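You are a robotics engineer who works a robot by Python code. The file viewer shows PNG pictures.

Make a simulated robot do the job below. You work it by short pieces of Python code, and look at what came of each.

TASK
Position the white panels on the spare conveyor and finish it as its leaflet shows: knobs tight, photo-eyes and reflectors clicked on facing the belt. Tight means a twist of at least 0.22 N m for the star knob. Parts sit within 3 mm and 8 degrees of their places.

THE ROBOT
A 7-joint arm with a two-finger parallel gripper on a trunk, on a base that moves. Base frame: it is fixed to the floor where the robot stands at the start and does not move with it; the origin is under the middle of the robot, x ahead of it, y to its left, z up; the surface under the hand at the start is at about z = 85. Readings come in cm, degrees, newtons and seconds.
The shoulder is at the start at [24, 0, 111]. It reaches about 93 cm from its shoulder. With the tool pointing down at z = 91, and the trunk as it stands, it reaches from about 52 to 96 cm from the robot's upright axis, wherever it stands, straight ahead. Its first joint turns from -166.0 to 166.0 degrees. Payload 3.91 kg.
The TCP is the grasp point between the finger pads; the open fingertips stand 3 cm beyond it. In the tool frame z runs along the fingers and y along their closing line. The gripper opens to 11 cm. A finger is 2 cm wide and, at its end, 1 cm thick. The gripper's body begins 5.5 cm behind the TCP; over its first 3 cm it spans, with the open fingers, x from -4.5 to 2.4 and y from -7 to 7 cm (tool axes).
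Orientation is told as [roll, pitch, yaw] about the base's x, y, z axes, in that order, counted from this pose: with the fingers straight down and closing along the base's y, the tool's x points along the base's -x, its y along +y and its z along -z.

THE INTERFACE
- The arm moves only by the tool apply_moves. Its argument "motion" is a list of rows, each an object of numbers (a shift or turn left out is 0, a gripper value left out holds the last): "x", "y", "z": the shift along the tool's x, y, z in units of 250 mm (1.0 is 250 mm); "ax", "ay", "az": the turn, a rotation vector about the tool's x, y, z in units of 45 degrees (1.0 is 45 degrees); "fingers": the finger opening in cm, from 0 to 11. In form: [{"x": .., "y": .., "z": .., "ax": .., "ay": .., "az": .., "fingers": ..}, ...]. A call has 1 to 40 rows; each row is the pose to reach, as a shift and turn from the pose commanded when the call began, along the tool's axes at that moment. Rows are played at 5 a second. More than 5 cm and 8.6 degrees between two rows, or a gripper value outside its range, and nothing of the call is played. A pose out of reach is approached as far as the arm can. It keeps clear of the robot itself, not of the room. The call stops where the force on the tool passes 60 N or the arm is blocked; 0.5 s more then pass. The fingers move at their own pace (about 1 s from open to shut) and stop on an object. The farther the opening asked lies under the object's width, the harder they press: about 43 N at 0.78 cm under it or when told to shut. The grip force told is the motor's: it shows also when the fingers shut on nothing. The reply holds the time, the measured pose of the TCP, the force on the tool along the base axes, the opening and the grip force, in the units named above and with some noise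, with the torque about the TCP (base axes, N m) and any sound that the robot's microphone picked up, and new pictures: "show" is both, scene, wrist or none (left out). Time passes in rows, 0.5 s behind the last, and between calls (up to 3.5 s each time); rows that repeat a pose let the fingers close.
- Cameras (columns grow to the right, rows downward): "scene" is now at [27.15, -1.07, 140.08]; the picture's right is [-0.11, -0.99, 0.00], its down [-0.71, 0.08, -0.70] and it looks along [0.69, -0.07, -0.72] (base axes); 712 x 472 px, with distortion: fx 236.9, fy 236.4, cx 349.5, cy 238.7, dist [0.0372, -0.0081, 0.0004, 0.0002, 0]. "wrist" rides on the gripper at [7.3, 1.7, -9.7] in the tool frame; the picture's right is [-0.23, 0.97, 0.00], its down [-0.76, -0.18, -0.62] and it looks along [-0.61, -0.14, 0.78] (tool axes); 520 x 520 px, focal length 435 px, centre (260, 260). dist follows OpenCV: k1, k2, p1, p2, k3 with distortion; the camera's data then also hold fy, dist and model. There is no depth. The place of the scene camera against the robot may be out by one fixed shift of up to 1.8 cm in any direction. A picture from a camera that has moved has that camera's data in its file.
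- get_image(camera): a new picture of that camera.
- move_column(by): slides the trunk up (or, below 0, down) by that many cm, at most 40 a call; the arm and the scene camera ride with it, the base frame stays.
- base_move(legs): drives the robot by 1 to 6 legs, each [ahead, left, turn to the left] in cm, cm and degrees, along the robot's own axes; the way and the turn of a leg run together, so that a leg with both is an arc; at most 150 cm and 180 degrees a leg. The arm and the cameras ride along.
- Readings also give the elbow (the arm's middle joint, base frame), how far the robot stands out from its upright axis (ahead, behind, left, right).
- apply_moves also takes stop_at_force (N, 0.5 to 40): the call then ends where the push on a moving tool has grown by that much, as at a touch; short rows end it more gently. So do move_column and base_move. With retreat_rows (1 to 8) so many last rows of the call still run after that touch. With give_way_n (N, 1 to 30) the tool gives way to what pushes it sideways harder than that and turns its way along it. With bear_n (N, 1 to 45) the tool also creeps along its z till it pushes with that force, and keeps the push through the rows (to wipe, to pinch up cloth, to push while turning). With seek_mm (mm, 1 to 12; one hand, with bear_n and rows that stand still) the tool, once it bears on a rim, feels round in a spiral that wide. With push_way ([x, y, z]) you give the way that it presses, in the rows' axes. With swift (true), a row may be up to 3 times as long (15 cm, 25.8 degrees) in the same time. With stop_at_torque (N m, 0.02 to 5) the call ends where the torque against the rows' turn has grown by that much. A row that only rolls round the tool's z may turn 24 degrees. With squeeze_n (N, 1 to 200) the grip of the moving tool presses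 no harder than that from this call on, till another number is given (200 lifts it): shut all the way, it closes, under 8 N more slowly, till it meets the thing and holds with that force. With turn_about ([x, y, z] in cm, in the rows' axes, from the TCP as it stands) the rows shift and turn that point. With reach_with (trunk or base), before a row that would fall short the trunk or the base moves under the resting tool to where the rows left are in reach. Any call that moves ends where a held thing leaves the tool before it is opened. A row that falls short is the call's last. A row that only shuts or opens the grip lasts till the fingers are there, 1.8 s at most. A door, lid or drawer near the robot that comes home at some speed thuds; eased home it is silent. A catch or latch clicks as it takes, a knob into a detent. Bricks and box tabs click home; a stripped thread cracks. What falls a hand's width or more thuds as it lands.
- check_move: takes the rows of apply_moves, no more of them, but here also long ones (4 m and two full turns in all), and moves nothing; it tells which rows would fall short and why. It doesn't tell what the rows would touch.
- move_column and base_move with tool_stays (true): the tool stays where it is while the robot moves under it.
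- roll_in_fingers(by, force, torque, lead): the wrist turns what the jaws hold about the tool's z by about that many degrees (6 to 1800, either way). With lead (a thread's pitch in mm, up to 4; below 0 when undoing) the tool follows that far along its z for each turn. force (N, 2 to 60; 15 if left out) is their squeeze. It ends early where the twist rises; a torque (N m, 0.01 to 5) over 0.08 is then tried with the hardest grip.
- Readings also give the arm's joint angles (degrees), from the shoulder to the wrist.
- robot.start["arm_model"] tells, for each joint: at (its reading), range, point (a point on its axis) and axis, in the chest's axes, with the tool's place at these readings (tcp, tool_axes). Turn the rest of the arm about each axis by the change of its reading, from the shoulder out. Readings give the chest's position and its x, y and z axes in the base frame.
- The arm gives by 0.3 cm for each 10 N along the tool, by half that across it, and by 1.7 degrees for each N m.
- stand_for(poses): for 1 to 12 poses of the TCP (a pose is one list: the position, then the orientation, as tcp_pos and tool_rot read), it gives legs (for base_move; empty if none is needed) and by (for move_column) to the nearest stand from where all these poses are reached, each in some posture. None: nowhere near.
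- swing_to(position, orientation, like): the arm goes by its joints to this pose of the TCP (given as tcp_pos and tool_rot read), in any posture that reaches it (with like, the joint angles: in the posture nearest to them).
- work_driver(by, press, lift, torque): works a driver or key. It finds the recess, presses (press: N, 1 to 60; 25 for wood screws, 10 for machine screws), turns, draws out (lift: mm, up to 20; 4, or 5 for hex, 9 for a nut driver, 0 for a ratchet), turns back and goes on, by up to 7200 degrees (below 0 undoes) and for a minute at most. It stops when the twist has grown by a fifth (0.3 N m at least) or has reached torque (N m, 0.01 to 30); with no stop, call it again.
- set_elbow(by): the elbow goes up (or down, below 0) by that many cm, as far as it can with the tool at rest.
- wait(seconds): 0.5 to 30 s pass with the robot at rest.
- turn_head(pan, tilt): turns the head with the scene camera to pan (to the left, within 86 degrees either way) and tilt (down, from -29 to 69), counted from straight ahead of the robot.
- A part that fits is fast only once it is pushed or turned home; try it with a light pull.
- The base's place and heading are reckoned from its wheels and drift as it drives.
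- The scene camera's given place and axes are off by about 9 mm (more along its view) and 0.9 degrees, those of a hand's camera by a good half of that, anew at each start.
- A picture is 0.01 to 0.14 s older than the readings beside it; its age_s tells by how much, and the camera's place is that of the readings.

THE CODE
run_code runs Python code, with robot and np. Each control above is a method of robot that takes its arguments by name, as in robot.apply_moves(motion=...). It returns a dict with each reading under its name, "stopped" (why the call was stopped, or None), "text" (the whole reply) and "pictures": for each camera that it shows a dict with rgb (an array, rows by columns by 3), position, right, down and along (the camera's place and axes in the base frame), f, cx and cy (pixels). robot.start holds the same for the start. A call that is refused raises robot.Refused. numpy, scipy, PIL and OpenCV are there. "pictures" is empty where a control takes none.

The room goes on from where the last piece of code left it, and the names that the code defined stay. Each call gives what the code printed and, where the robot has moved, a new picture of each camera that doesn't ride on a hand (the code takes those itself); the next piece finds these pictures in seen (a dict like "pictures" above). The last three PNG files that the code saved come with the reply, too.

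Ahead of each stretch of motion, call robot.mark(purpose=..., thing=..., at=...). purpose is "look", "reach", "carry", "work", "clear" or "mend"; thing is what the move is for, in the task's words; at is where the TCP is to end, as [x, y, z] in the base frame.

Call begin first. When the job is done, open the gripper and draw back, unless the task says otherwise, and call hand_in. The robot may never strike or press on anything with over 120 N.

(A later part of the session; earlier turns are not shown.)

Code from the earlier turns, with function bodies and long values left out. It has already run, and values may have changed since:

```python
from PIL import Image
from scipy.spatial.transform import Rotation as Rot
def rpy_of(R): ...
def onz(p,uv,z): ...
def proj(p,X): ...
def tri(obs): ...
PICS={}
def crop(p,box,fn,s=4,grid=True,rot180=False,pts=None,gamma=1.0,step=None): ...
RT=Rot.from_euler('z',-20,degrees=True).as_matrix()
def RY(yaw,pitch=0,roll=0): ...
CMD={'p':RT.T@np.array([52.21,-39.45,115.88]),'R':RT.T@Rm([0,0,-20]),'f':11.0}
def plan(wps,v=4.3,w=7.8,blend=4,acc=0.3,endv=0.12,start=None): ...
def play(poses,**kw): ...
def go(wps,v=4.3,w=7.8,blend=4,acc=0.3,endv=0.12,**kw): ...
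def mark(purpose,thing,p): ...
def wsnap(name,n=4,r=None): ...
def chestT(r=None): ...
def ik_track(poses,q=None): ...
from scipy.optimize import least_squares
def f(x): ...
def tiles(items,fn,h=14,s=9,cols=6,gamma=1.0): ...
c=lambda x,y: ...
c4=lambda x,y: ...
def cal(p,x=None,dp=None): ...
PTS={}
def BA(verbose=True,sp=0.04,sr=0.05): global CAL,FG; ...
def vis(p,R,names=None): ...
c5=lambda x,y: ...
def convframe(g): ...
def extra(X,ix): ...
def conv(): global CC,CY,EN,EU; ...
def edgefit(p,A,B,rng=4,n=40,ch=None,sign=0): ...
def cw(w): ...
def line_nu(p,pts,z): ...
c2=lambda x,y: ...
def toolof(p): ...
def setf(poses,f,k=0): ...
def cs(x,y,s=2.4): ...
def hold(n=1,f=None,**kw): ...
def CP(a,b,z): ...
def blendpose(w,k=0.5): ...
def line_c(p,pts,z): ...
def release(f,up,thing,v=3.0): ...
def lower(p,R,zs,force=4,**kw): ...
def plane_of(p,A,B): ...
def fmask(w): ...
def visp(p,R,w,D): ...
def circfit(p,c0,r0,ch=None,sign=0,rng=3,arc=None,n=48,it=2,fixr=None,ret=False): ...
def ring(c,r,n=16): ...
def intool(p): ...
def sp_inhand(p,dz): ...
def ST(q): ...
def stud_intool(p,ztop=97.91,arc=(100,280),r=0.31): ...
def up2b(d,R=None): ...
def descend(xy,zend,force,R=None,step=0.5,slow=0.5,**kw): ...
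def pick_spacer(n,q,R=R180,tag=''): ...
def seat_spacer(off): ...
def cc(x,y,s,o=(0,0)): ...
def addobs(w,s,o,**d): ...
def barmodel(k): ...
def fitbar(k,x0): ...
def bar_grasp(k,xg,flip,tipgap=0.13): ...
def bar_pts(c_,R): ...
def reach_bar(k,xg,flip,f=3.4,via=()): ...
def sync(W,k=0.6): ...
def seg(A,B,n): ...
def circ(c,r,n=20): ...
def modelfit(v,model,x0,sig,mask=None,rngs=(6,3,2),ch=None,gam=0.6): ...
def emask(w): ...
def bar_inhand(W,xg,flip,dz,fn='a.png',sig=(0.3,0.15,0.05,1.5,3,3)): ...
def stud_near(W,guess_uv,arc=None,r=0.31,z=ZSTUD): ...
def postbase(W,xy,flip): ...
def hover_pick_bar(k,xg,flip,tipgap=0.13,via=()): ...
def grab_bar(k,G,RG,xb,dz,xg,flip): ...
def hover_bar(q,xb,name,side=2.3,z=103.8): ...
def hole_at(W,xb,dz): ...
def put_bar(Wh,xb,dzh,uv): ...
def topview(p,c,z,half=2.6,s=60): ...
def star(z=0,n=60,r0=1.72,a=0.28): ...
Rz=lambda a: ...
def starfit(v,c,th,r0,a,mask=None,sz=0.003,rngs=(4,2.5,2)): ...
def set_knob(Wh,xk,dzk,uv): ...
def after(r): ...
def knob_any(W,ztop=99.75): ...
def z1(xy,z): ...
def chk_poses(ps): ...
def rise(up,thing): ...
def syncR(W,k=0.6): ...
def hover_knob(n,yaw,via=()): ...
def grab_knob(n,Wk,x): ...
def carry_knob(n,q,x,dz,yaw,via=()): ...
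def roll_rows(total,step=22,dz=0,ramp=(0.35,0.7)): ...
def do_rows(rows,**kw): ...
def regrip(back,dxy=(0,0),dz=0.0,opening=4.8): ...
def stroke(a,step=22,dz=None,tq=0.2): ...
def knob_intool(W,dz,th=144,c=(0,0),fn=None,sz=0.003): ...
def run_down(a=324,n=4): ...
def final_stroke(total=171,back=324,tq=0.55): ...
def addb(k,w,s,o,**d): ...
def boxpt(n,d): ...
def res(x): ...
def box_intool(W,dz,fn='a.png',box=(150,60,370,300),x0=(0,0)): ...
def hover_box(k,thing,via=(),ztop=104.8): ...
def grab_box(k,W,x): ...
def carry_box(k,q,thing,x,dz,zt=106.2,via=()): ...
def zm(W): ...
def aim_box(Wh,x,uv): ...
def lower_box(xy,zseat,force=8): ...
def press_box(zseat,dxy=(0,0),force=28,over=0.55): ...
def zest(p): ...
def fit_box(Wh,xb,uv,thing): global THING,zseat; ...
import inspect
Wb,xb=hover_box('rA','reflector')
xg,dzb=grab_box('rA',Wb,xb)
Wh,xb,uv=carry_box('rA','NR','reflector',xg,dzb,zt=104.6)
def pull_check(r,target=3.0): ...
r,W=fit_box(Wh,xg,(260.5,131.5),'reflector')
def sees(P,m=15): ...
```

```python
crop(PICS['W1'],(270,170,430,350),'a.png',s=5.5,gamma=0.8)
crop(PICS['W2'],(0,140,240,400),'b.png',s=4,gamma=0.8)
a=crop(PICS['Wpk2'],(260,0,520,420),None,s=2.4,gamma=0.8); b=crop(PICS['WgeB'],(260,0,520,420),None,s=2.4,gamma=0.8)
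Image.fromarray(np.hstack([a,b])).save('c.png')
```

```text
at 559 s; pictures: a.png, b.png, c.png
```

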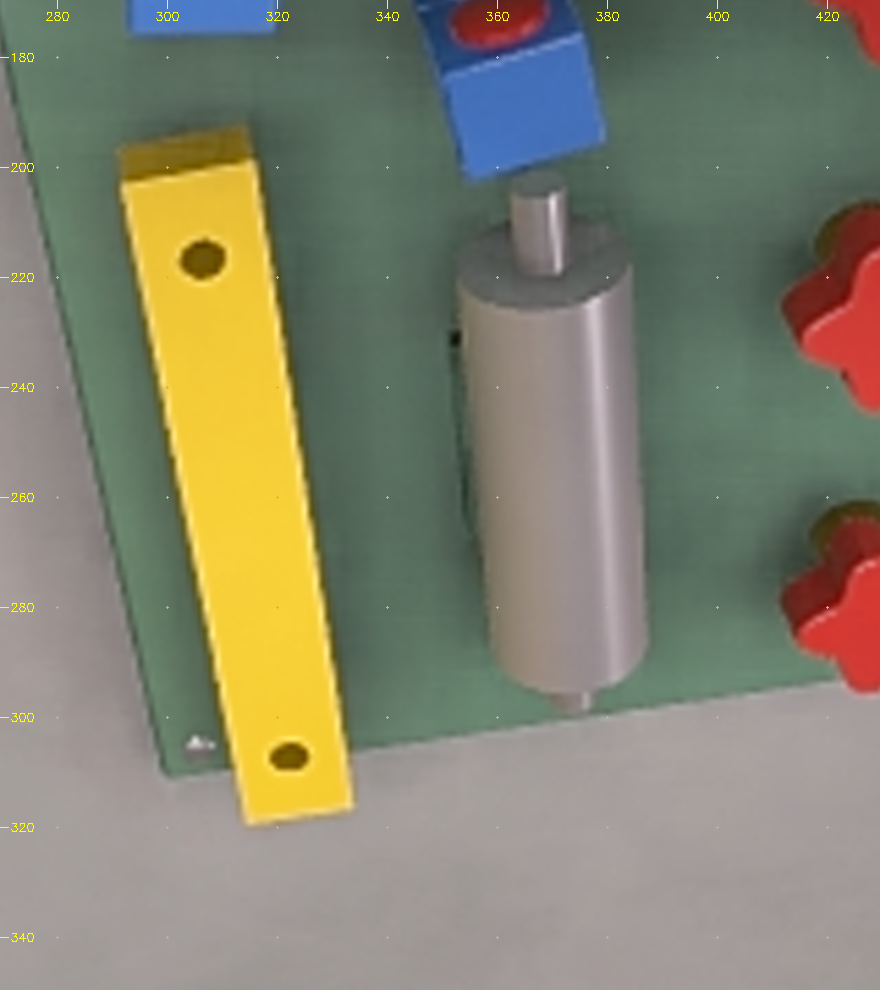

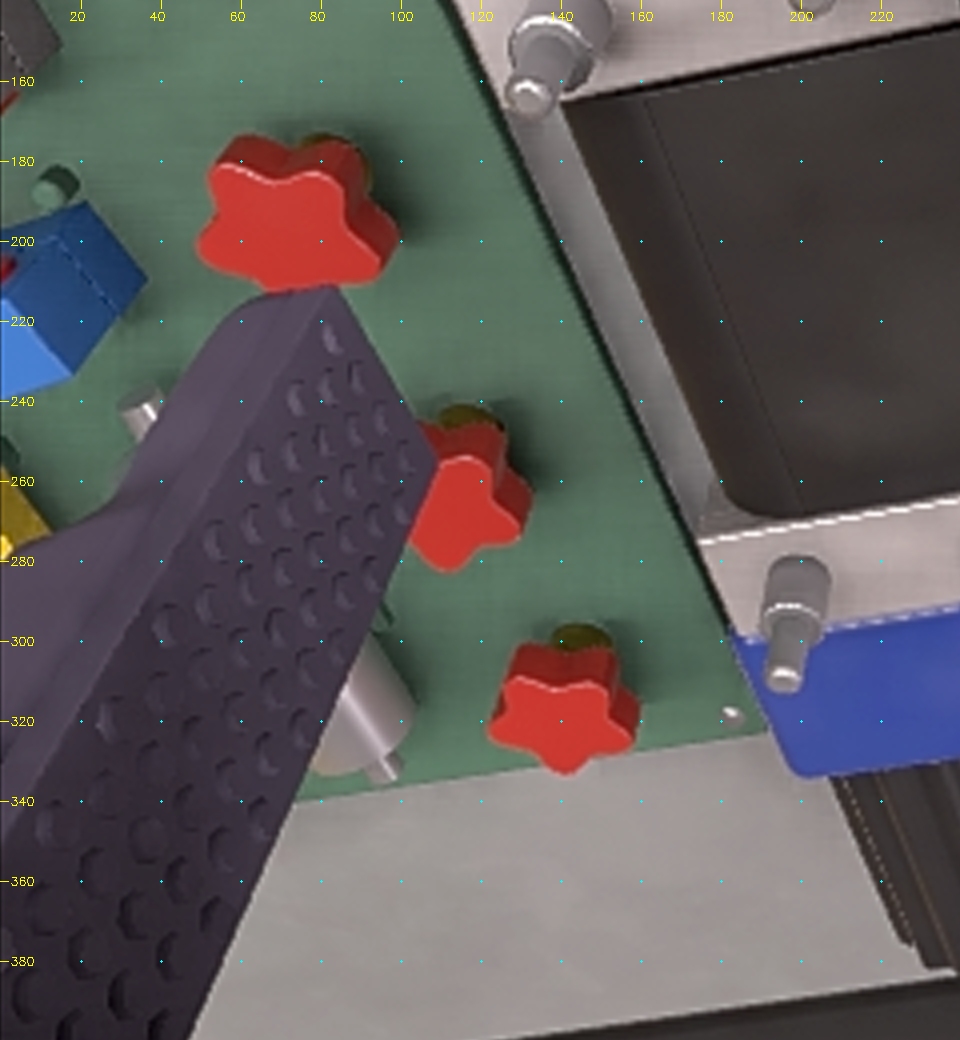

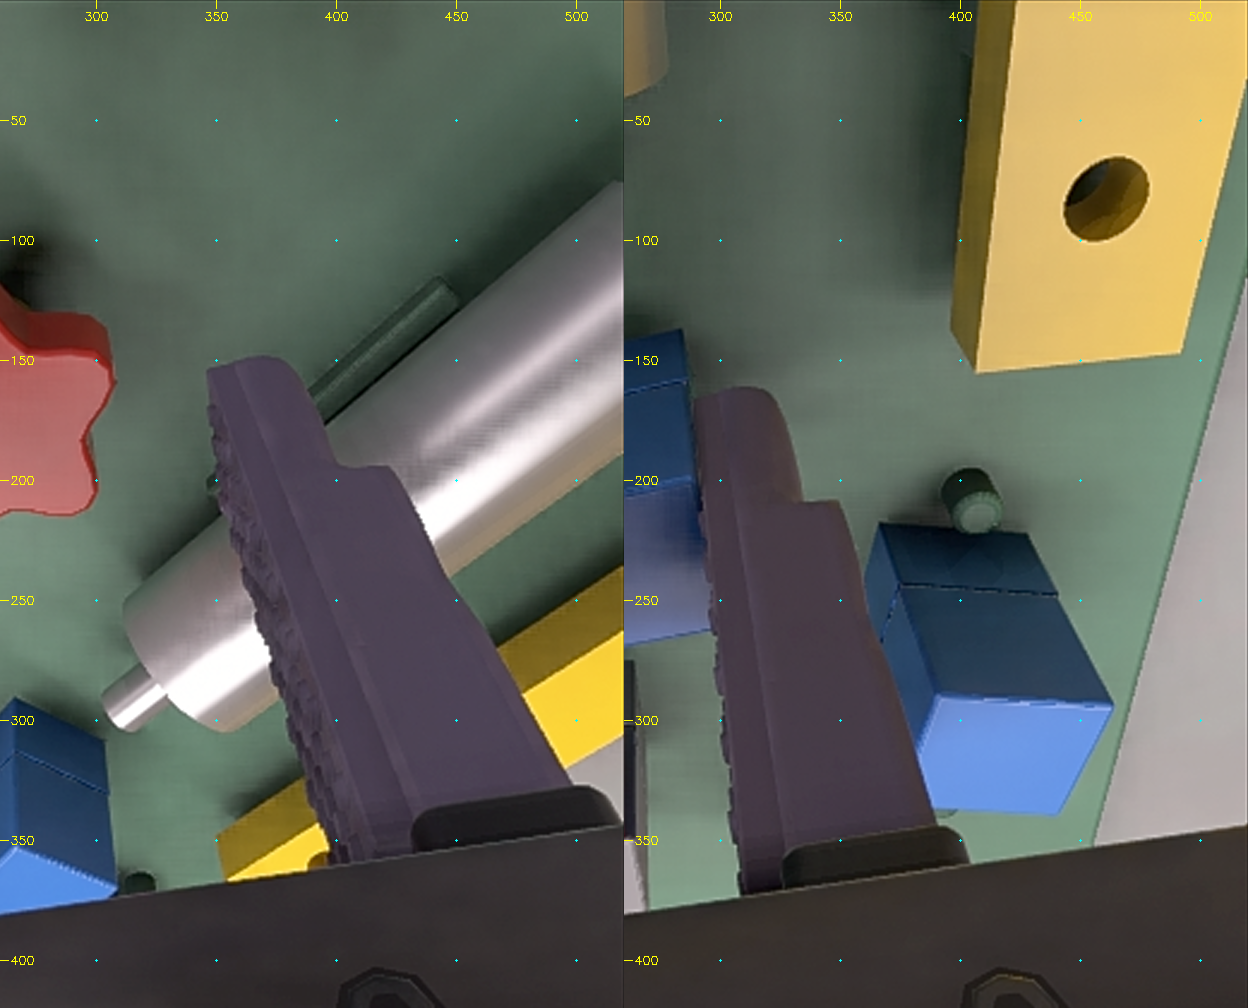

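```python
c1,c2,c3=cal('W1'),cal('WgeB'),cal('Wpk2')
print('hole N',*tri([(c1,(306.5,216.8)),(c2,(460.8,82.8))]))
print('top L',*tri([(c1,(316.2,198.6)),(c2,(407,155)),(c3,(354.6,367.3))]))
print('top R',*tri([(c1,(291.5,202.8)),(c2,(492.3,147))]))
print('bot L',*tri([(c1,(314.7,192.3)),(c2,(396,136.5)),(c3,(350,347.5))]))
a=crop(PICS['WhrA'],(325,65,405,150),None,s=7,gamma=0.9); b=crop(PICS['WheA'],(325,60,405,145),None,s=7,gamma=0.9)
Image.fromarray(np.hstack([a,b])).save('a.png')
a=crop(PICS['Wsx'],(350,120,450,230),None,s=5,gamma=0.9); b=crop(PICS['W2'],(100,110,200,220),None,s=5,gamma=0.9)
Image.fromarray(np.hstack([a,b])).save('b.png')
crop(PICS['WheA'],(0,0,520,420),'c.png',s=2,gamma=0.8)
```

```text
hole N [ 80.10239393 -18.68874498  87.83917933] [array([-0.6,  0.5]), array([-3.2,  1.2])]
top L [ 78.24569441 -17.43980533  87.80474725] [array([-1. ,  0.6]), array([-3.6, -0.6]), array([-0.8,  0.6])]
top R [ 78.14085305 -19.86330541  87.83030193] [array([-0.7,  0.5]), array([-3.4,  1. ])]
bot L [ 78.2535521  -17.43752439  86.49785955] [array([-0.8,  0.2]), array([-3.2, -0.6]), array([-0. ,  0.7])]
at 559 s; pictures: a.png, b.png, c.png
```

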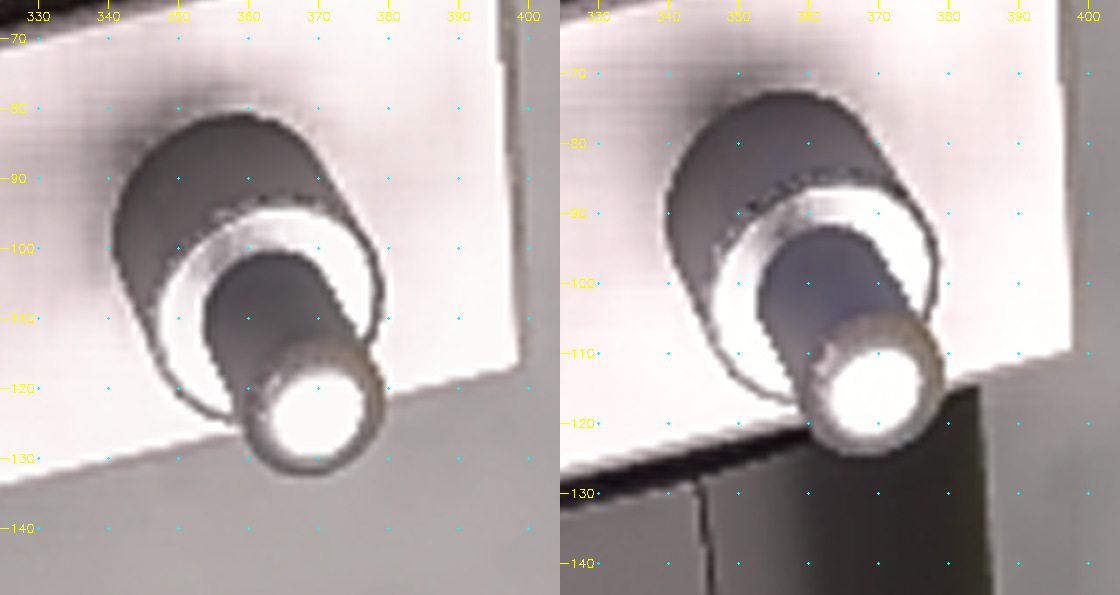

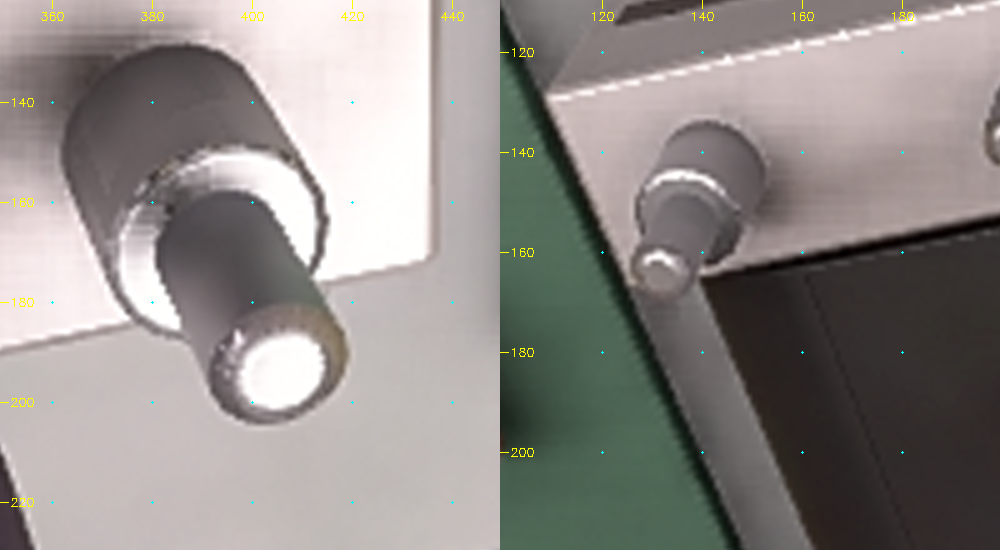

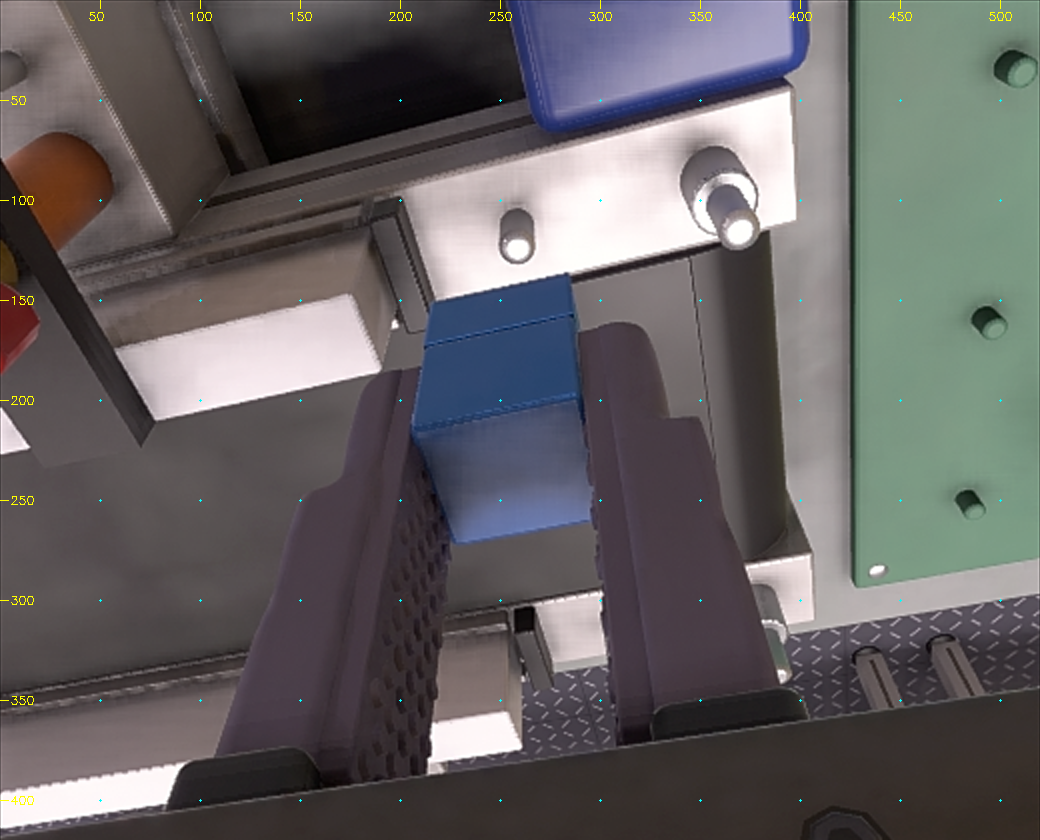

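```python
cA,cB,cS,c2w=cal('WhrA'),cal('WheA'),cal('Wsx'),cal('W2')
PN,e=tri([(cA,(369.7,123.5)),(cS,(405.5,193.5)),(c2w,(131.5,163.5))]); print('pinN',PN.round(2),e)
PF,e=tri([(cB,(369.5,115.3)),(c2w,(195.5,309.3))]); print('pinF',PF.round(2),e)
for z in (95.25,):
    print(onz(cA,(369.7,123.5),z).round(2),onz(cS,(405.5,193.5),z).round(2),onz(cB,(369.5,115.3),z).round(2))
# collar height from the picture of the near pin
P0=onz(cS,(405.5,193.5),95.25)
for z in np.arange(93.3,94.0,0.1): print(round(z,1),proj(cS,[P0[0],P0[1],z]).round(1))
pts=np.vstack([proj(cS,ring(np.r_[P0[:2],z],rr,16)) for z,rr in((92.03,0.7),(93.6,0.7),(93.6,0.4),(95.1,0.4),(95.25,0.25))])
crop(PICS['Wsx'],(350,120,450,230),'a.png',s=8,gamma=0.9,pts=pts)
HN=onz(c1,(306.5,216.8),87.82); HF=onz(c1,(322.2,307.2),87.82); print(HN.round(2),HF.round(2),np.linalg.norm(HF-HN), np.degrees(np.arctan2(*(HF-HN)[[1,0]])))
print([onz(c1,q,87.82).round(2) for q in((291.5,202.8),(316.2,198.6),(314.2,319.7),(334,316.3))])
v=intool(W)
for off in (0,1,1.5,2):
    for dz in(-1.4,-4.8):
        print(off,dz,proj(v,[[-6.6+off,0,dz],[6.6+off,0,dz]]).round(0).tolist())
```

```text
pinN [72.09  2.88 94.89] [array([ 0.4, -0.1]), array([0.6, 0.2]), array([ 0.5, -0.1])]
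pinF [85.37  2.56 94.88] [array([0.4, 0. ]), array([ 0.2, -0. ])]
[72.25  2.95 95.25] [72.34  2.98 95.25] [85.54  2.64 95.25]
93.3 [[389.8 162.7]]
93.4 [[390.5 164.2]]
93.5 [[391.3 165.6]]
93.6 [[392. 167.]]
93.7 [[392.7 168.5]]
93.8 [[393.5 170. ]]
93.9 [[394.3 171.5]]
94.0 [[395. 173.]]
[ 80.08 -18.62  87.82] [ 93.24 -18.96  87.82] 13.172463330709538 -1.4815025007563931
[array([ 78.1 , -19.78,  87.82]), array([ 78.2 , -17.33,  87.82]), array([ 95.16, -20.23,  87.82]), array([ 95.13, -17.78,  87.82])]
0 -1.4 [[178.0, -35.0], [297.0, 366.0]]
0 -4.8 [[197.0, -47.0], [292.0, 304.0]]
1 -1.4 [[194.0, 20.0], [302.0, 381.0]]
1 -4.8 [[209.0, -4.0], [297.0, 319.0]]
1.5 -1.4 [[202.0, 44.0], [304.0, 389.0]]
1.5 -4.8 [[214.0, 16.0], [298.0, 326.0]]
2 -1.4 [[209.0, 68.0], [306.0, 396.0]]
2 -4.8 [[220.0, 35.0], [300.0, 333.0]]
at 559 s; pictures: a.png
```

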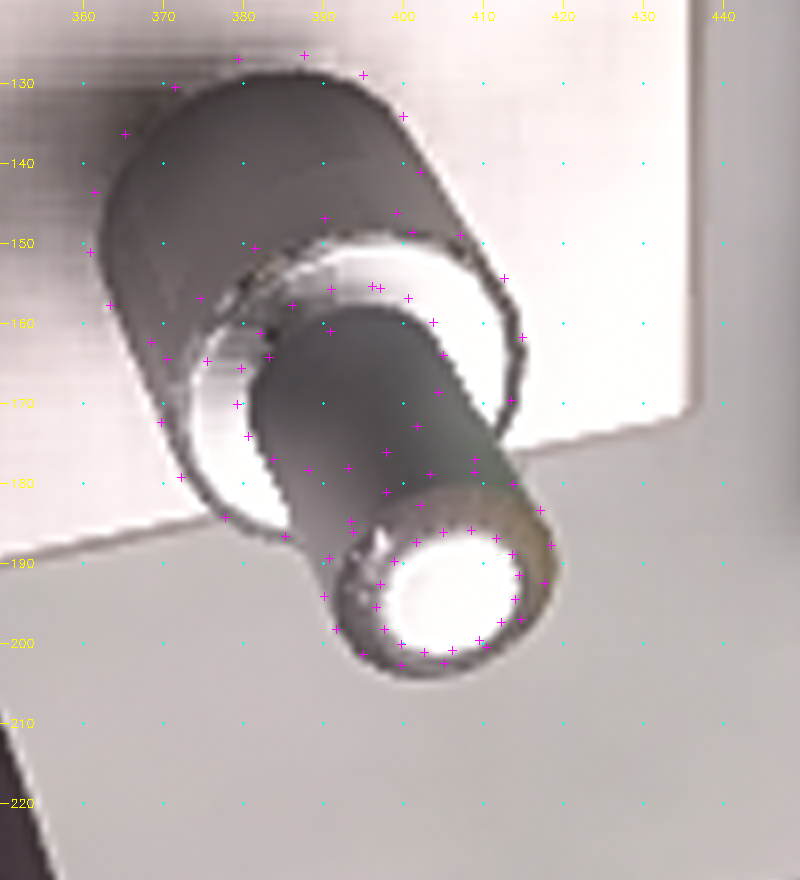

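```python
PTS['ypN']=np.array([72.22,2.93,95.08]); PTS['ypF']=np.array([85.43,2.60,95.08])
BARC=(HN+HF)/2+[0,-0.04,0]; BARY=-1.48; BOFF=1.8; ZBAR=87.82
dirb=(HF-HN)/np.linalg.norm(HF-HN)
G=BARC+dirb*BOFF; G[2]=89.3; Rb=RY(180+BARY)
print(G, chk_poses([(G,Rb),(G+[0,0,3.3],Rb)]) if 'chk_poses' in globals() else '')
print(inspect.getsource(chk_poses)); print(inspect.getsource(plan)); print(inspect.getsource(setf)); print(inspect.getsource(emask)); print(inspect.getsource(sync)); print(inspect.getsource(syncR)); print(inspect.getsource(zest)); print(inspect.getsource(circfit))
```

```text
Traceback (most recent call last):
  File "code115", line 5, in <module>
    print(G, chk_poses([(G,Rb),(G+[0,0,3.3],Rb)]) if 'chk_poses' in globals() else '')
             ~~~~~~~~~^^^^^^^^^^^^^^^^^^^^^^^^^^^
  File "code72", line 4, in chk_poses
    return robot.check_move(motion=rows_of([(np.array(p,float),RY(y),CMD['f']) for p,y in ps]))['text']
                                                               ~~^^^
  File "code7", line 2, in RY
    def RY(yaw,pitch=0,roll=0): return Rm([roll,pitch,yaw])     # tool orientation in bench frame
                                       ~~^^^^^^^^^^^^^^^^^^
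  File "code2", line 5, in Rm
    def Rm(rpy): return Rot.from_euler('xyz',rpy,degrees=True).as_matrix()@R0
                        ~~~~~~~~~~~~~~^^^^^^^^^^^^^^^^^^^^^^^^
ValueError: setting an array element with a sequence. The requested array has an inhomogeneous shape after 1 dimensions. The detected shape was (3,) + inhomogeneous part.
at 559 s; pictures: none, as the robot has not moved
```

```python
print(G, chk_poses([(G+[0,0,10],180+BARY),(G+[0,0,3.3],180+BARY),(G,180+BARY)]))
```

```text
[ 88.45937082 -18.87377738  89.3       ] every row is in reach
at 559 s; pictures: scene
```

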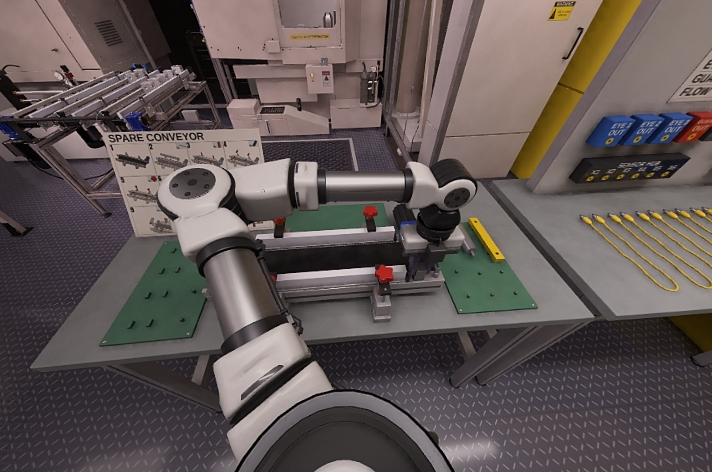

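```python
W=PICS['Wsx']; CMD['p']=(toolof(W)[0]+W['meas'][0])/2+[0,0,0.05]
release(3.2,4.0,'reflector')
mark('reach','yellow bar',G)
play(setf(plan([(np.r_[G[0]-2.0,G[1]+3.0,100.8],Rb),(np.r_[G[:2],96.0],Rb),(G+[0,0,3.4],Rb)],blend=[4,2],endv=0.1,acc=0.25),4.0,k=2))
W=Wpy=wsnap('Wpy'); print(toolof(W)[0].round(2),rpy_of(toolof(W)[1]).round(2))
BL,BW_,BT=17.0,2.42,1.3
BARM=seg((-8.5,BW_/2,0),(8.5,BW_/2,0),30)+seg((-8.5,-BW_/2,0),(8.5,-BW_/2,0),30)+circ((6.6,0,0),0.5,16)+circ((-6.6,0,0),0.5,16)+seg((8.5,-1.2,0),(8.5,1.2,0),8)
v=intool(W); dz=ZBAR-zest(W)
xy_,e,n,pts=modelfit(v,BARM,[BOFF,0,dz,0,0,0],(0.5,0.5,0.15,0.3,0.3,3),emask(W['grip']),rngs=(8,4,2)); print(xy_.round(2),e,n,dz)
crop(W,(0,0,520,420),'a.png',s=2.2,gamma=0.9,pts=pts)
```

```text
t 561.0 pos [ 72.32   7.52 101.12] rpy [  0.    0.1 178.3] | cmd [ 72.52   7.39 101.03] [  0.    0.  178.6] | F [1.1 0.5 0.2] M [0.02 0.01 0.  ] grip 3.17 0.0 | q [-33.4, 104.6, 79.9, 123.2, 72.5, 90.2, -89.4] trunk [-62.3, 5.9] stopped: None
   >> joints allow a turn about the tool's z of: [260.0, -90.0]
t 563.7 pos [ 88.34 -18.9   92.78] rpy [  0.    0.  178.3] | cmd [ 88.46 -18.87  92.7 ] [  0.    0.  178.5] | F [-0.1 -0.6  0.5] M [-0.03  0.01  0.05] grip 3.98 0.0 | q [17.4, 95.7, 96.8, 52.0, 81.4, 88.2, -67.1] trunk [-62.3, 5.9] stopped: None
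   >> joints allow a turn about the tool's z of: [240.0, -100.0]
[ 88.19 -18.91  92.77] [ -0.08   0.05 178.28]
[ 1.63 -0.17 -5.    0.01  0.08  0.32] 0.0836683651633964 89 -4.92890100304318
at 564 s; pictures: scene, a.png
```

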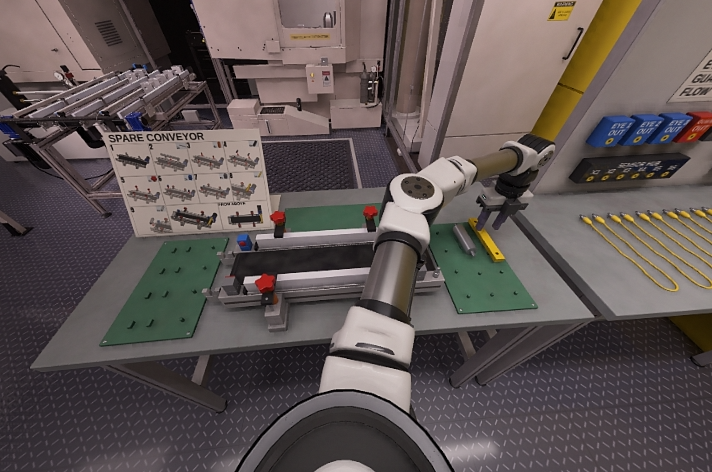

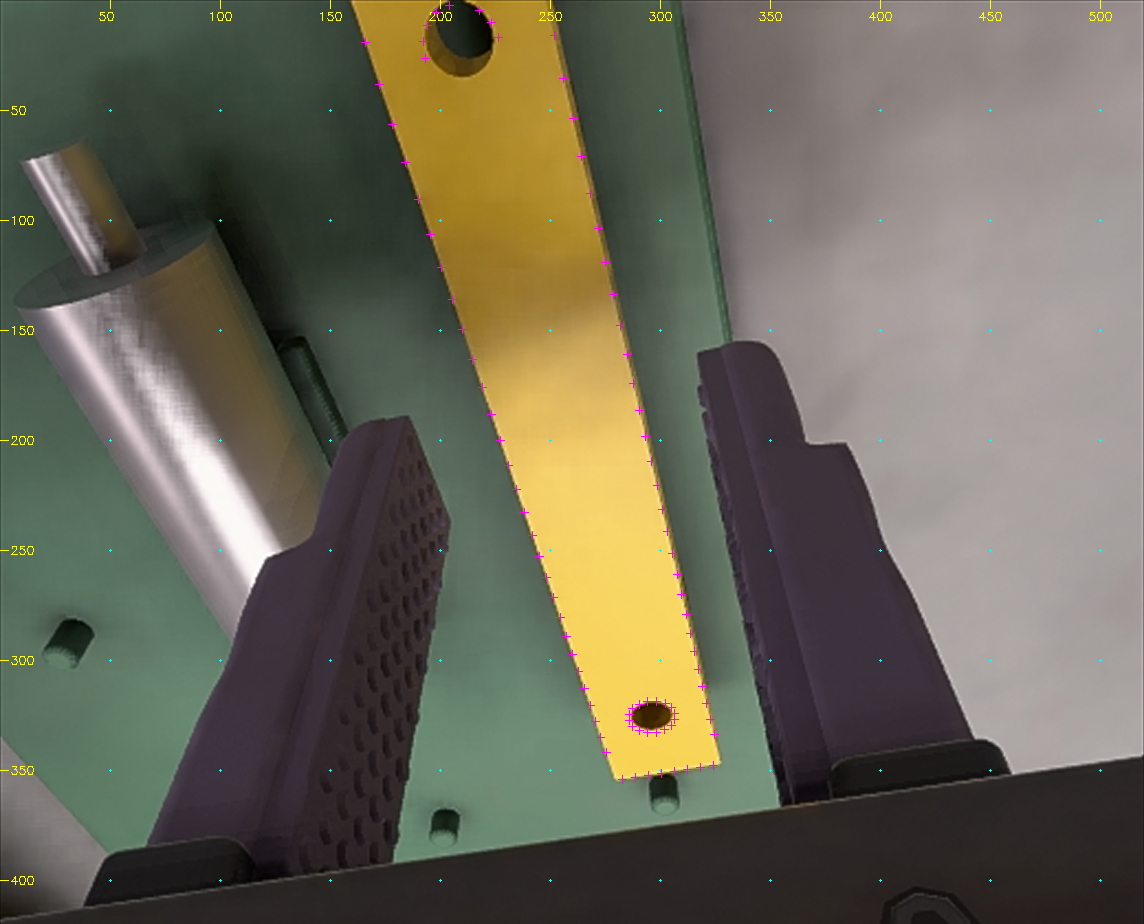

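```python
for dzt in (-4.93,-5.0):
    hf=circfit(v,onz(v,(209,17),dzt),0.47,sign=1,rng=3,arc=(-120,120)); hn=circfit(v,onz(v,(296,325),dzt),0.47,sign=1,rng=2)
    print(dzt,hf,hn,np.linalg.norm(hf[0]-hn[0]))
sync(W,0.5)
p0=CMD['p'].copy(); d=up2b([-0.15,xy_[1]]); R=RY(rpy_of(CMD['R'])[2]+0.2); dzz=p0[2]-89.32
r=play([(p0+d*min(1,t*2.5)-[0,0,dzz*t],R,CMD['f']) for t in(0.13,0.27,0.41,0.55,0.69,0.82,0.93,1.0)],stop_at_force=5); assert r['stopped'] is None
r=hold(1,0.0,squeeze_n=200)
W=Wgy=wsnap('Wgy'); print(toolof(W)[0].round(2),rpy_of(toolof(W)[1]).round(2)); crop(W,(0,0,520,420),'a.png',s=2.2,gamma=0.9)
```

```text
-4.93 (array([-5.07763451, -0.20004849, -4.93      ]), 0.4422500033670073, 0.0016835715984496458) (array([ 8.11142763, -0.12358863, -4.93      ]), 0.4337061951325143, 0.004214527857021033) 13.189283761923873
-5.0 (array([-5.06788428, -0.21002723, -5.        ]), 0.44446084562838795, 0.0017039723030311538) (array([ 8.18692952, -0.13318119, -5.        ]), 0.4358682889270513, 0.004226317662938461) 13.255036549642991
sync [-0.19 -0.03  0.07]
t 565.7 pos [ 88.49 -18.63  89.48] rpy [  0.1   0.  178.7] | cmd [ 88.52 -18.72  89.32] [  0.    0.  178.7] | F [ 0.5 -0.2 -0.5] M [ 0.   -0.01 -0.03] grip 3.98 0.0 | q [17.0, 93.2, 98.0, 52.4, 82.6, 85.6, -67.6] trunk [-62.3, 5.9] stopped: None
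   >> joints allow a turn about the tool's z of: [240.0, -100.0]
t 566.4 pos [ 88.49 -18.62  89.49] rpy [  0.1   0.  178.7] | cmd [ 88.52 -18.72  89.32] [  0.    0.  178.7] | F [ 0.4 -0.3 -0.1] M [-0.01  0.04  0.01] grip 2.28 43.4 | q [17.0, 93.2, 98.0, 52.4, 82.6, 85.6, -67.6] trunk [-62.3, 5.9] stopped: None
   >> mean force: [-0.16, -0.16, 0.29]
   >> joints allow a turn about the tool's z of: [240.0, -100.0]
[ 88.43 -18.72  89.41] [ -0.12  -0.05 178.7 ]
at 566 s; pictures: scene, a.png
```

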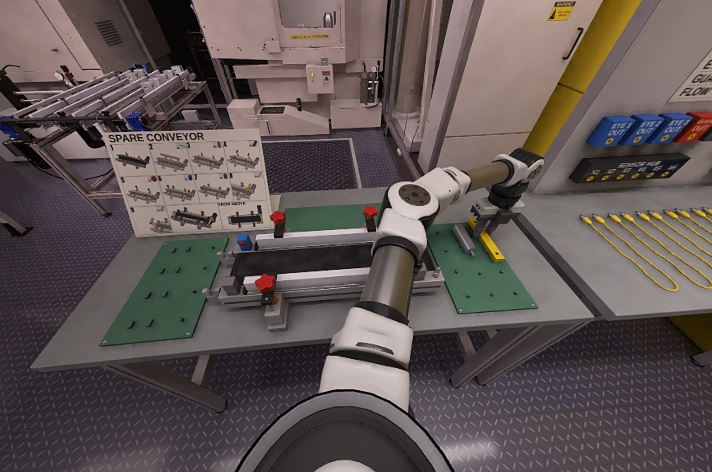

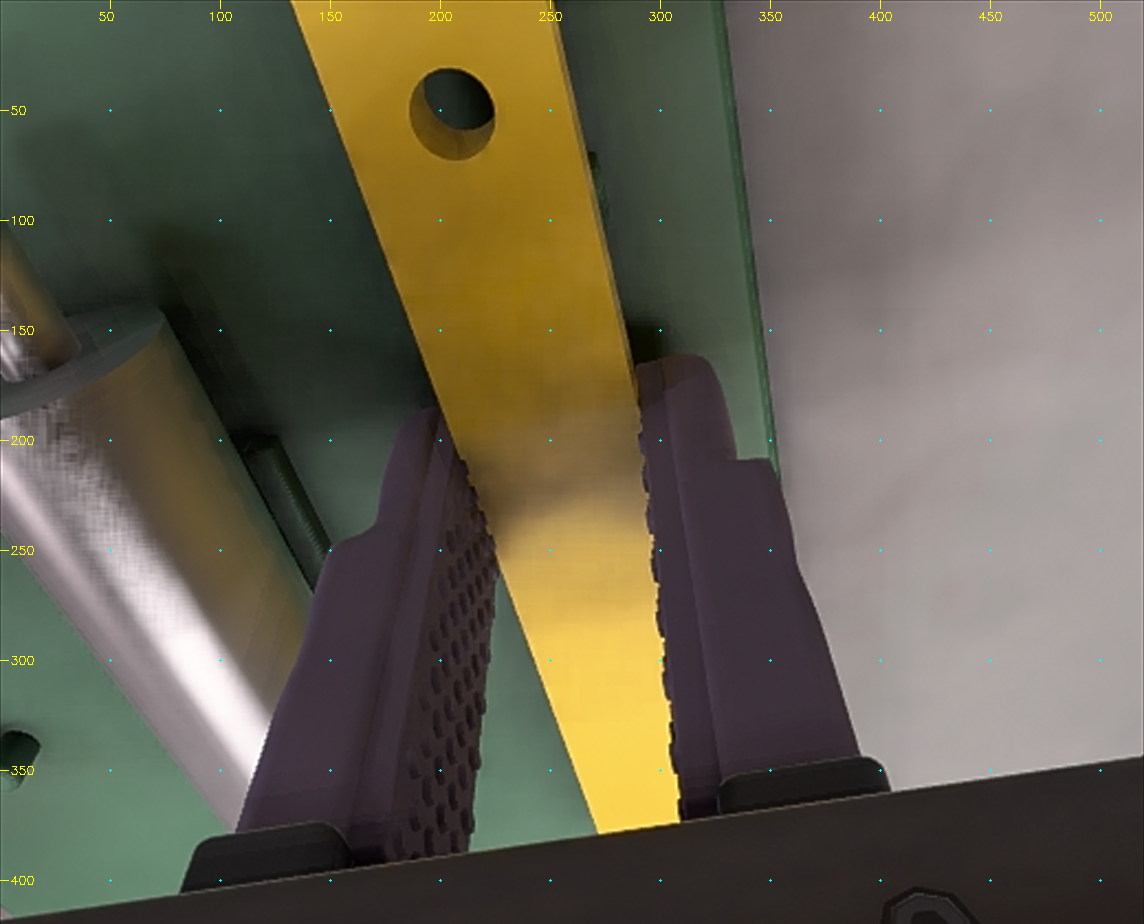

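```python
def bar_intool(W,dz,x0=None):
    v=intool(W)
    M=seg((-8.0,BW_/2,0),(-3.0,BW_/2,0),16)+seg((-8.0,-BW_/2,0),(7.0,-BW_/2,0),40)+circ((-6.6,0,0),0.445,24)
    x,e,n,pts=modelfit(v,M,[1.75,0,dz,0,0,0] if x0 is None else x0,(0.5,0.5,0.03,0.3,0.2,3),emask(W['grip']),rngs=(6,3,2))
    hf=circfit(v,Rot.from_euler('xyz',x[3:],degrees=True).apply([-6.6,0,0])+x[:3],0.445,sign=1,rng=2.5,n=40)
    print('bar in tool',x.round(2),round(e,2),n,'hole',hf[0].round(3),round(hf[1],3),round(hf[2],4)); return x,hf[0],pts
dzy=ZBAR-zest(Wgy); print(dzy)
xy_,hf,pts=bar_intool(Wgy,dzy)
Ry_=RY(180+CY)
SEAT=np.r_[PTS['ypF'][:2],0]-up2b(hf[:2],Ry_); SEAT[2]=93.53+BT-dzy; print('seat',SEAT.round(2))
HV=SEAT+[-0.07,-2.7,0]; HV[2]=95.08+1.5+BT-dzy
mark('carry','yellow bar',SEAT)
go([(np.r_[CMD['p'][:2],HV[2]+0.3],None),(HV,Ry_)],blend=6,acc=0.25,endv=0.1)
W=Why=wsnap('Why'); print(toolof(W)[0].round(2),rpy_of(toolof(W)[1]).round(2))
xy2,hf2,pts=bar_intool(W,dzy)
p=cal(W); pp=np.vstack([proj(p,ring(PTS[k],0.25,8)) for k in('ypN','ypF')]); print(proj(p,[PTS['ypN'],PTS['ypF']]))
crop(W,(0,0,520,420),'a.png',s=2.2,gamma=0.9,pts=np.vstack([pts,pp]))
```

```text
-1.5865524409266527
bar in tool [ 1.71  0.   -1.6   0.04 -0.08  0.14] 0.09 65 hole [-4.89  -0.012 -1.609] 0.444 0.0016
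seat [80.54  2.71 96.42]
t 568.9 pos [80.62 -0.01 99.64] rpy [  0.    0.1 178.3] | cmd [80.47  0.01 99.47] [  0.    0.  178.5] | F [-0.   0.4  0.3] M [-0.01 -0.01  0.01] grip 2.28 42.7 | q [-18.9, 102.9, 87.1, 102.3, 76.8, 89.9, -82.0] trunk [-62.3, 5.9] stopped: None
   >> joints allow a turn about the tool's z of: [250.0, -90.0]
[80.41 -0.14 99.58] [  0.14   0.03 178.26]
bar in tool [ 1.71  0.   -1.6   0.05 -0.06  0.08] 0.13 65 hole [-4.891 -0.009 -1.612] 0.445 0.0025
[[240.71346864 343.30420618]
 [119.25627613  50.34412364]]
at 569 s; pictures: scene, a.png
```

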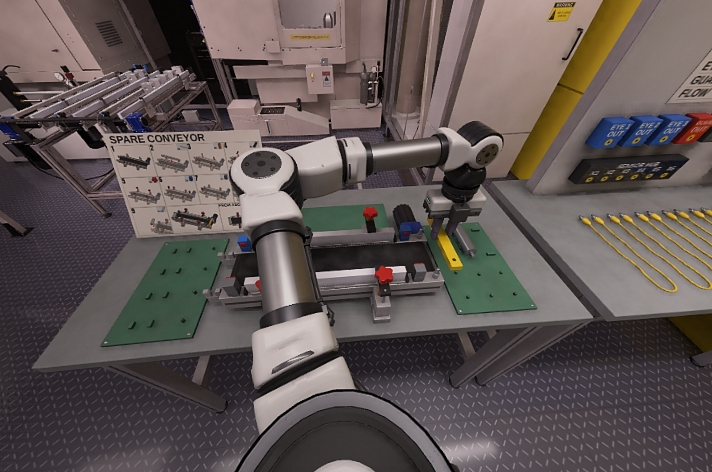

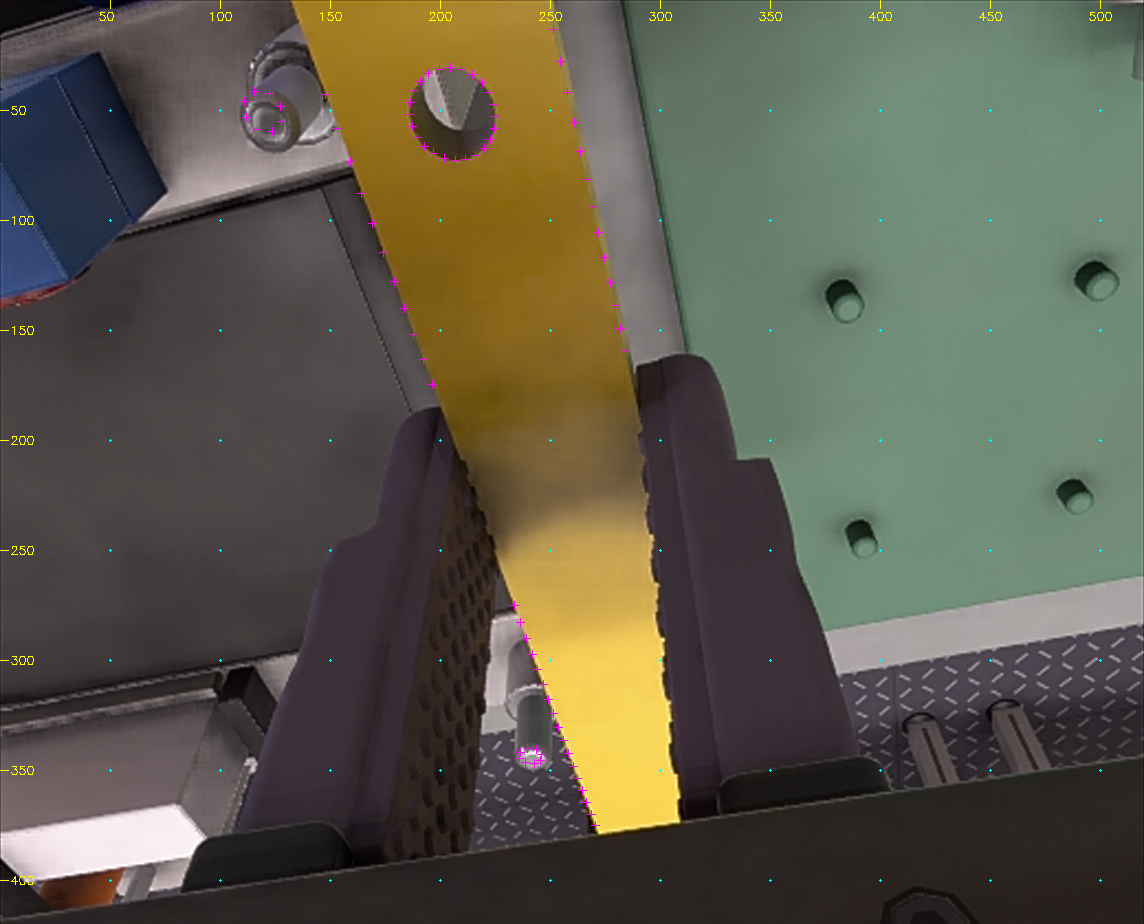

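```python
a=crop(Why,(95,15,165,85),None,s=9,gamma=0.9); b=crop(Why,(205,290,275,360),None,s=9,gamma=0.9)
Image.fromarray(np.hstack([a,b])).save('a.png')
v=intool(Why)
for zt in (94.9,95.08,95.25):
    dz=zt-zest(Why); a_=onz(v,(121.8,55.3),dz); b_=onz(v,(241.8,345),dz); print(zt,a_.round(2),b_.round(2),np.linalg.norm(a_-b_).round(2),np.degrees(np.arctan2(*(b_-a_)[[1,0]])).round(2))
```

```text
94.9 [-4.77 -2.95 -4.66] [ 8.6  -2.87 -4.66] 13.37 0.32
95.08 [-4.8  -2.88 -4.48] [ 8.4  -2.81 -4.48] 13.2 0.32
95.25 [-4.83 -2.82 -4.31] [ 8.2  -2.75 -4.31] 13.03 0.32
at 569 s; pictures: a.png
```

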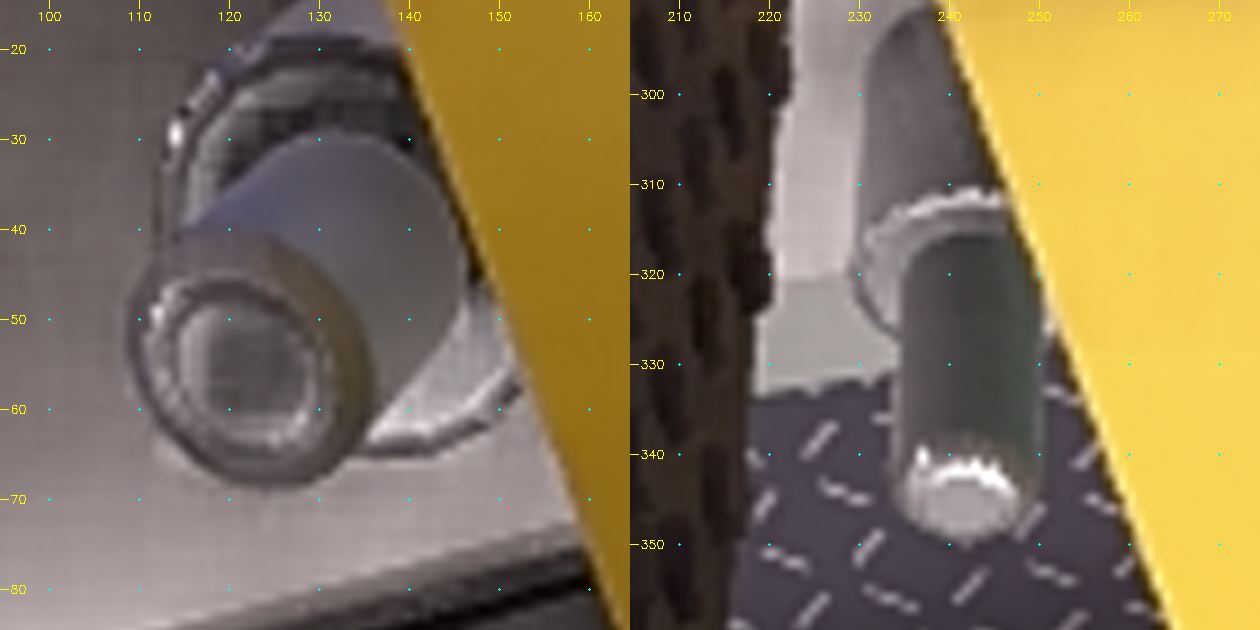

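```python
CMD['p']=(toolof(Why)[0]+Why['meas'][0])/2
yaw=rpy_of(CMD['R'])[2]; d=up2b([0.09,-2.85],RY(178.28)); p0=CMD['p'].copy(); T1=p0+d; T1[2]=95.08+0.42+BT+1.6
R1=RY(yaw+0.22)
go([(p0+d*0.8-[0,0,0.35],R1),(T1,R1)],v=1.6,blend=0.6,acc=0.35,endv=0.12)
W=Why2=wsnap('Why2'); print(toolof(W)[0].round(2),rpy_of(toolof(W)[1]).round(2),T1.round(2))
v=intool(W); dz=95.08-zest(W)
pp=np.vstack([proj(v,ring(np.array([-4.89,-0.01,dz]),rr,12)) for rr in(0.25,)]+[proj(v,ring(np.array([-4.89,-0.01,-2.91]),0.445,12))])
print(proj(v,[-4.89,-0.01,dz]))
crop(W,(175,15,245,85),'a.png',s=12,gamma=0.7,pts=pp)
```

```text
t 570.3 pos [80.4   2.99 98.36] rpy [  0.1   0.1 178.8] | cmd [80.51  2.78 98.4 ] [  0.    0.  178.8] | F [ 0.  -0.4 -0.9] M [ 0.01 -0.03  0.02] grip 2.28 43.2 | q [-23.7, 102.2, 87.5, 106.4, 77.7, 88.8, -81.6] trunk [-62.3, 5.9] stopped: None
   >> joints allow a turn about the tool's z of: [250.0, -100.0]
[80.38  2.9  98.38] [  0.02   0.03 178.83] [80.51  2.78 98.4 ]
[[211.67465109  35.54229782]]
at 570 s; pictures: scene, a.png
```

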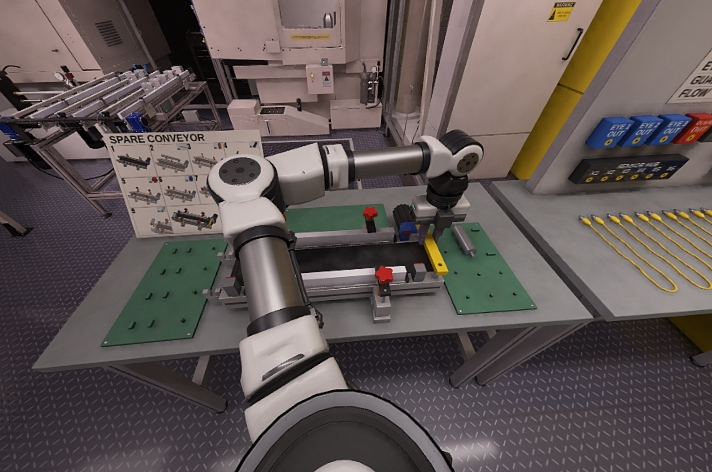

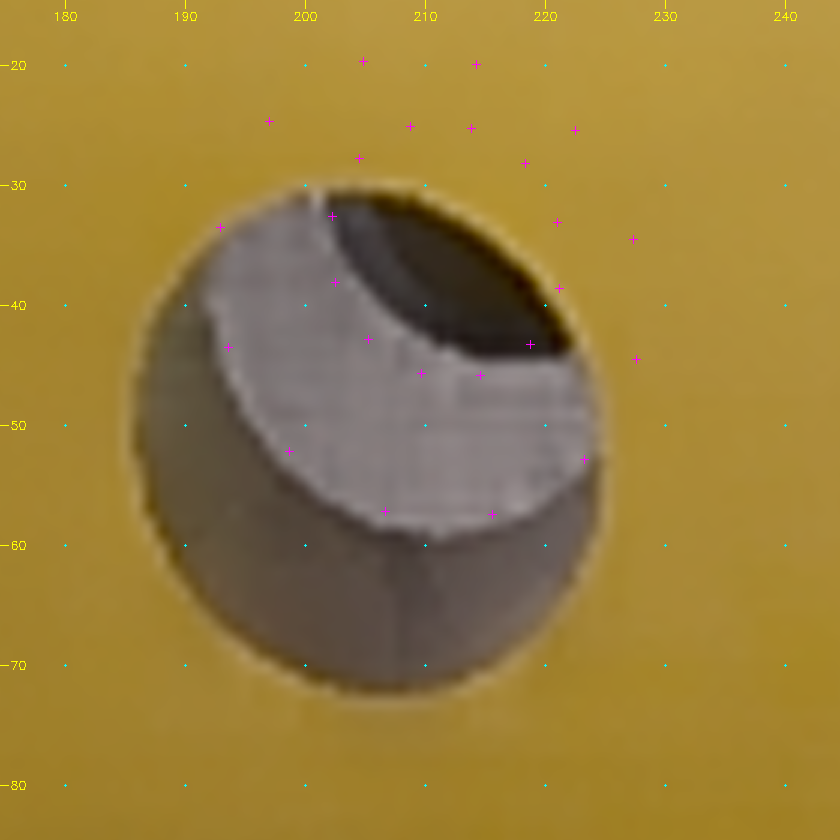

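```python
X=np.array([onz(v,q,dz-0.15)[:2] for q in((201.6,31),(202.5,34.5),(205,38.7),(210,43),(215,44.5),(221,44.2))])
so=least_squares(lambda c:np.linalg.norm(X-c,axis=1)-0.4,[-5.0,0.1]); print('pin in tool',so.x.round(3),so.fun.round(3))
dyaw=-0.3; hole=Rot.from_euler('z',dyaw,degrees=True).apply([-4.89,-0.01,0])[:2]
d=up2b(so.x-hole); print('move',d.round(2))
xy=CMD['p']+d; R2=RY(rpy_of(CMD['R'])[2]+dyaw); zc=95.08+BT+1.6; zseat=93.53+BT+1.6
mark('carry','yellow bar',np.r_[xy[:2],zseat])
r=lower(xy,R2,[zc+0.3,zc+0.15,zc,zc-0.15,zc-0.3,zc-0.5],3.0)
W=wsnap('Wsy'); print('TCP z',zm(W).round(2),'contact',zc,'seat',zseat)
a=crop(W,(175,15,245,85),None,s=8,gamma=0.7); b=crop(W,(0,0,520,420),None,s=560/420,gamma=0.8); Image.fromarray(np.hstack([a,b[:560]])).save('a.png')
```

```text
pin in tool [-5.006  0.139] [-0.006  0.002  0.003  0.004 -0.003 -0.002]
move [ 0.11 -0.13  0.  ]
t 572.0 pos [80.57  2.89 97.83] rpy [  0.    0.1 178.4] | cmd [80.57  2.89 97.83] [  0.    0.  178.5] | F [-0.8  1.7  0.6] M [-0.01 -0.    0.02] grip 2.28 43.1 | q [-23.3, 101.9, 88.1, 106.1, 78.2, 88.4, -81.1] trunk [-62.6, 5.6] stopped: stopped in row 6: the force on the tool changed by as much as was asked; the commanded pose now lies on the row's line, as far along as the tool got
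   >> joints allow a turn about the tool's z of: [250.0, -100.0]
   >> stopped in row 6: the force on the tool changed by as much as was asked; the commanded pose now lies on the row's line, as far along as the tool got
TCP z 97.86 contact 97.97999999999999 seat 96.42999999999999
at 572 s; pictures: scene, a.png
```

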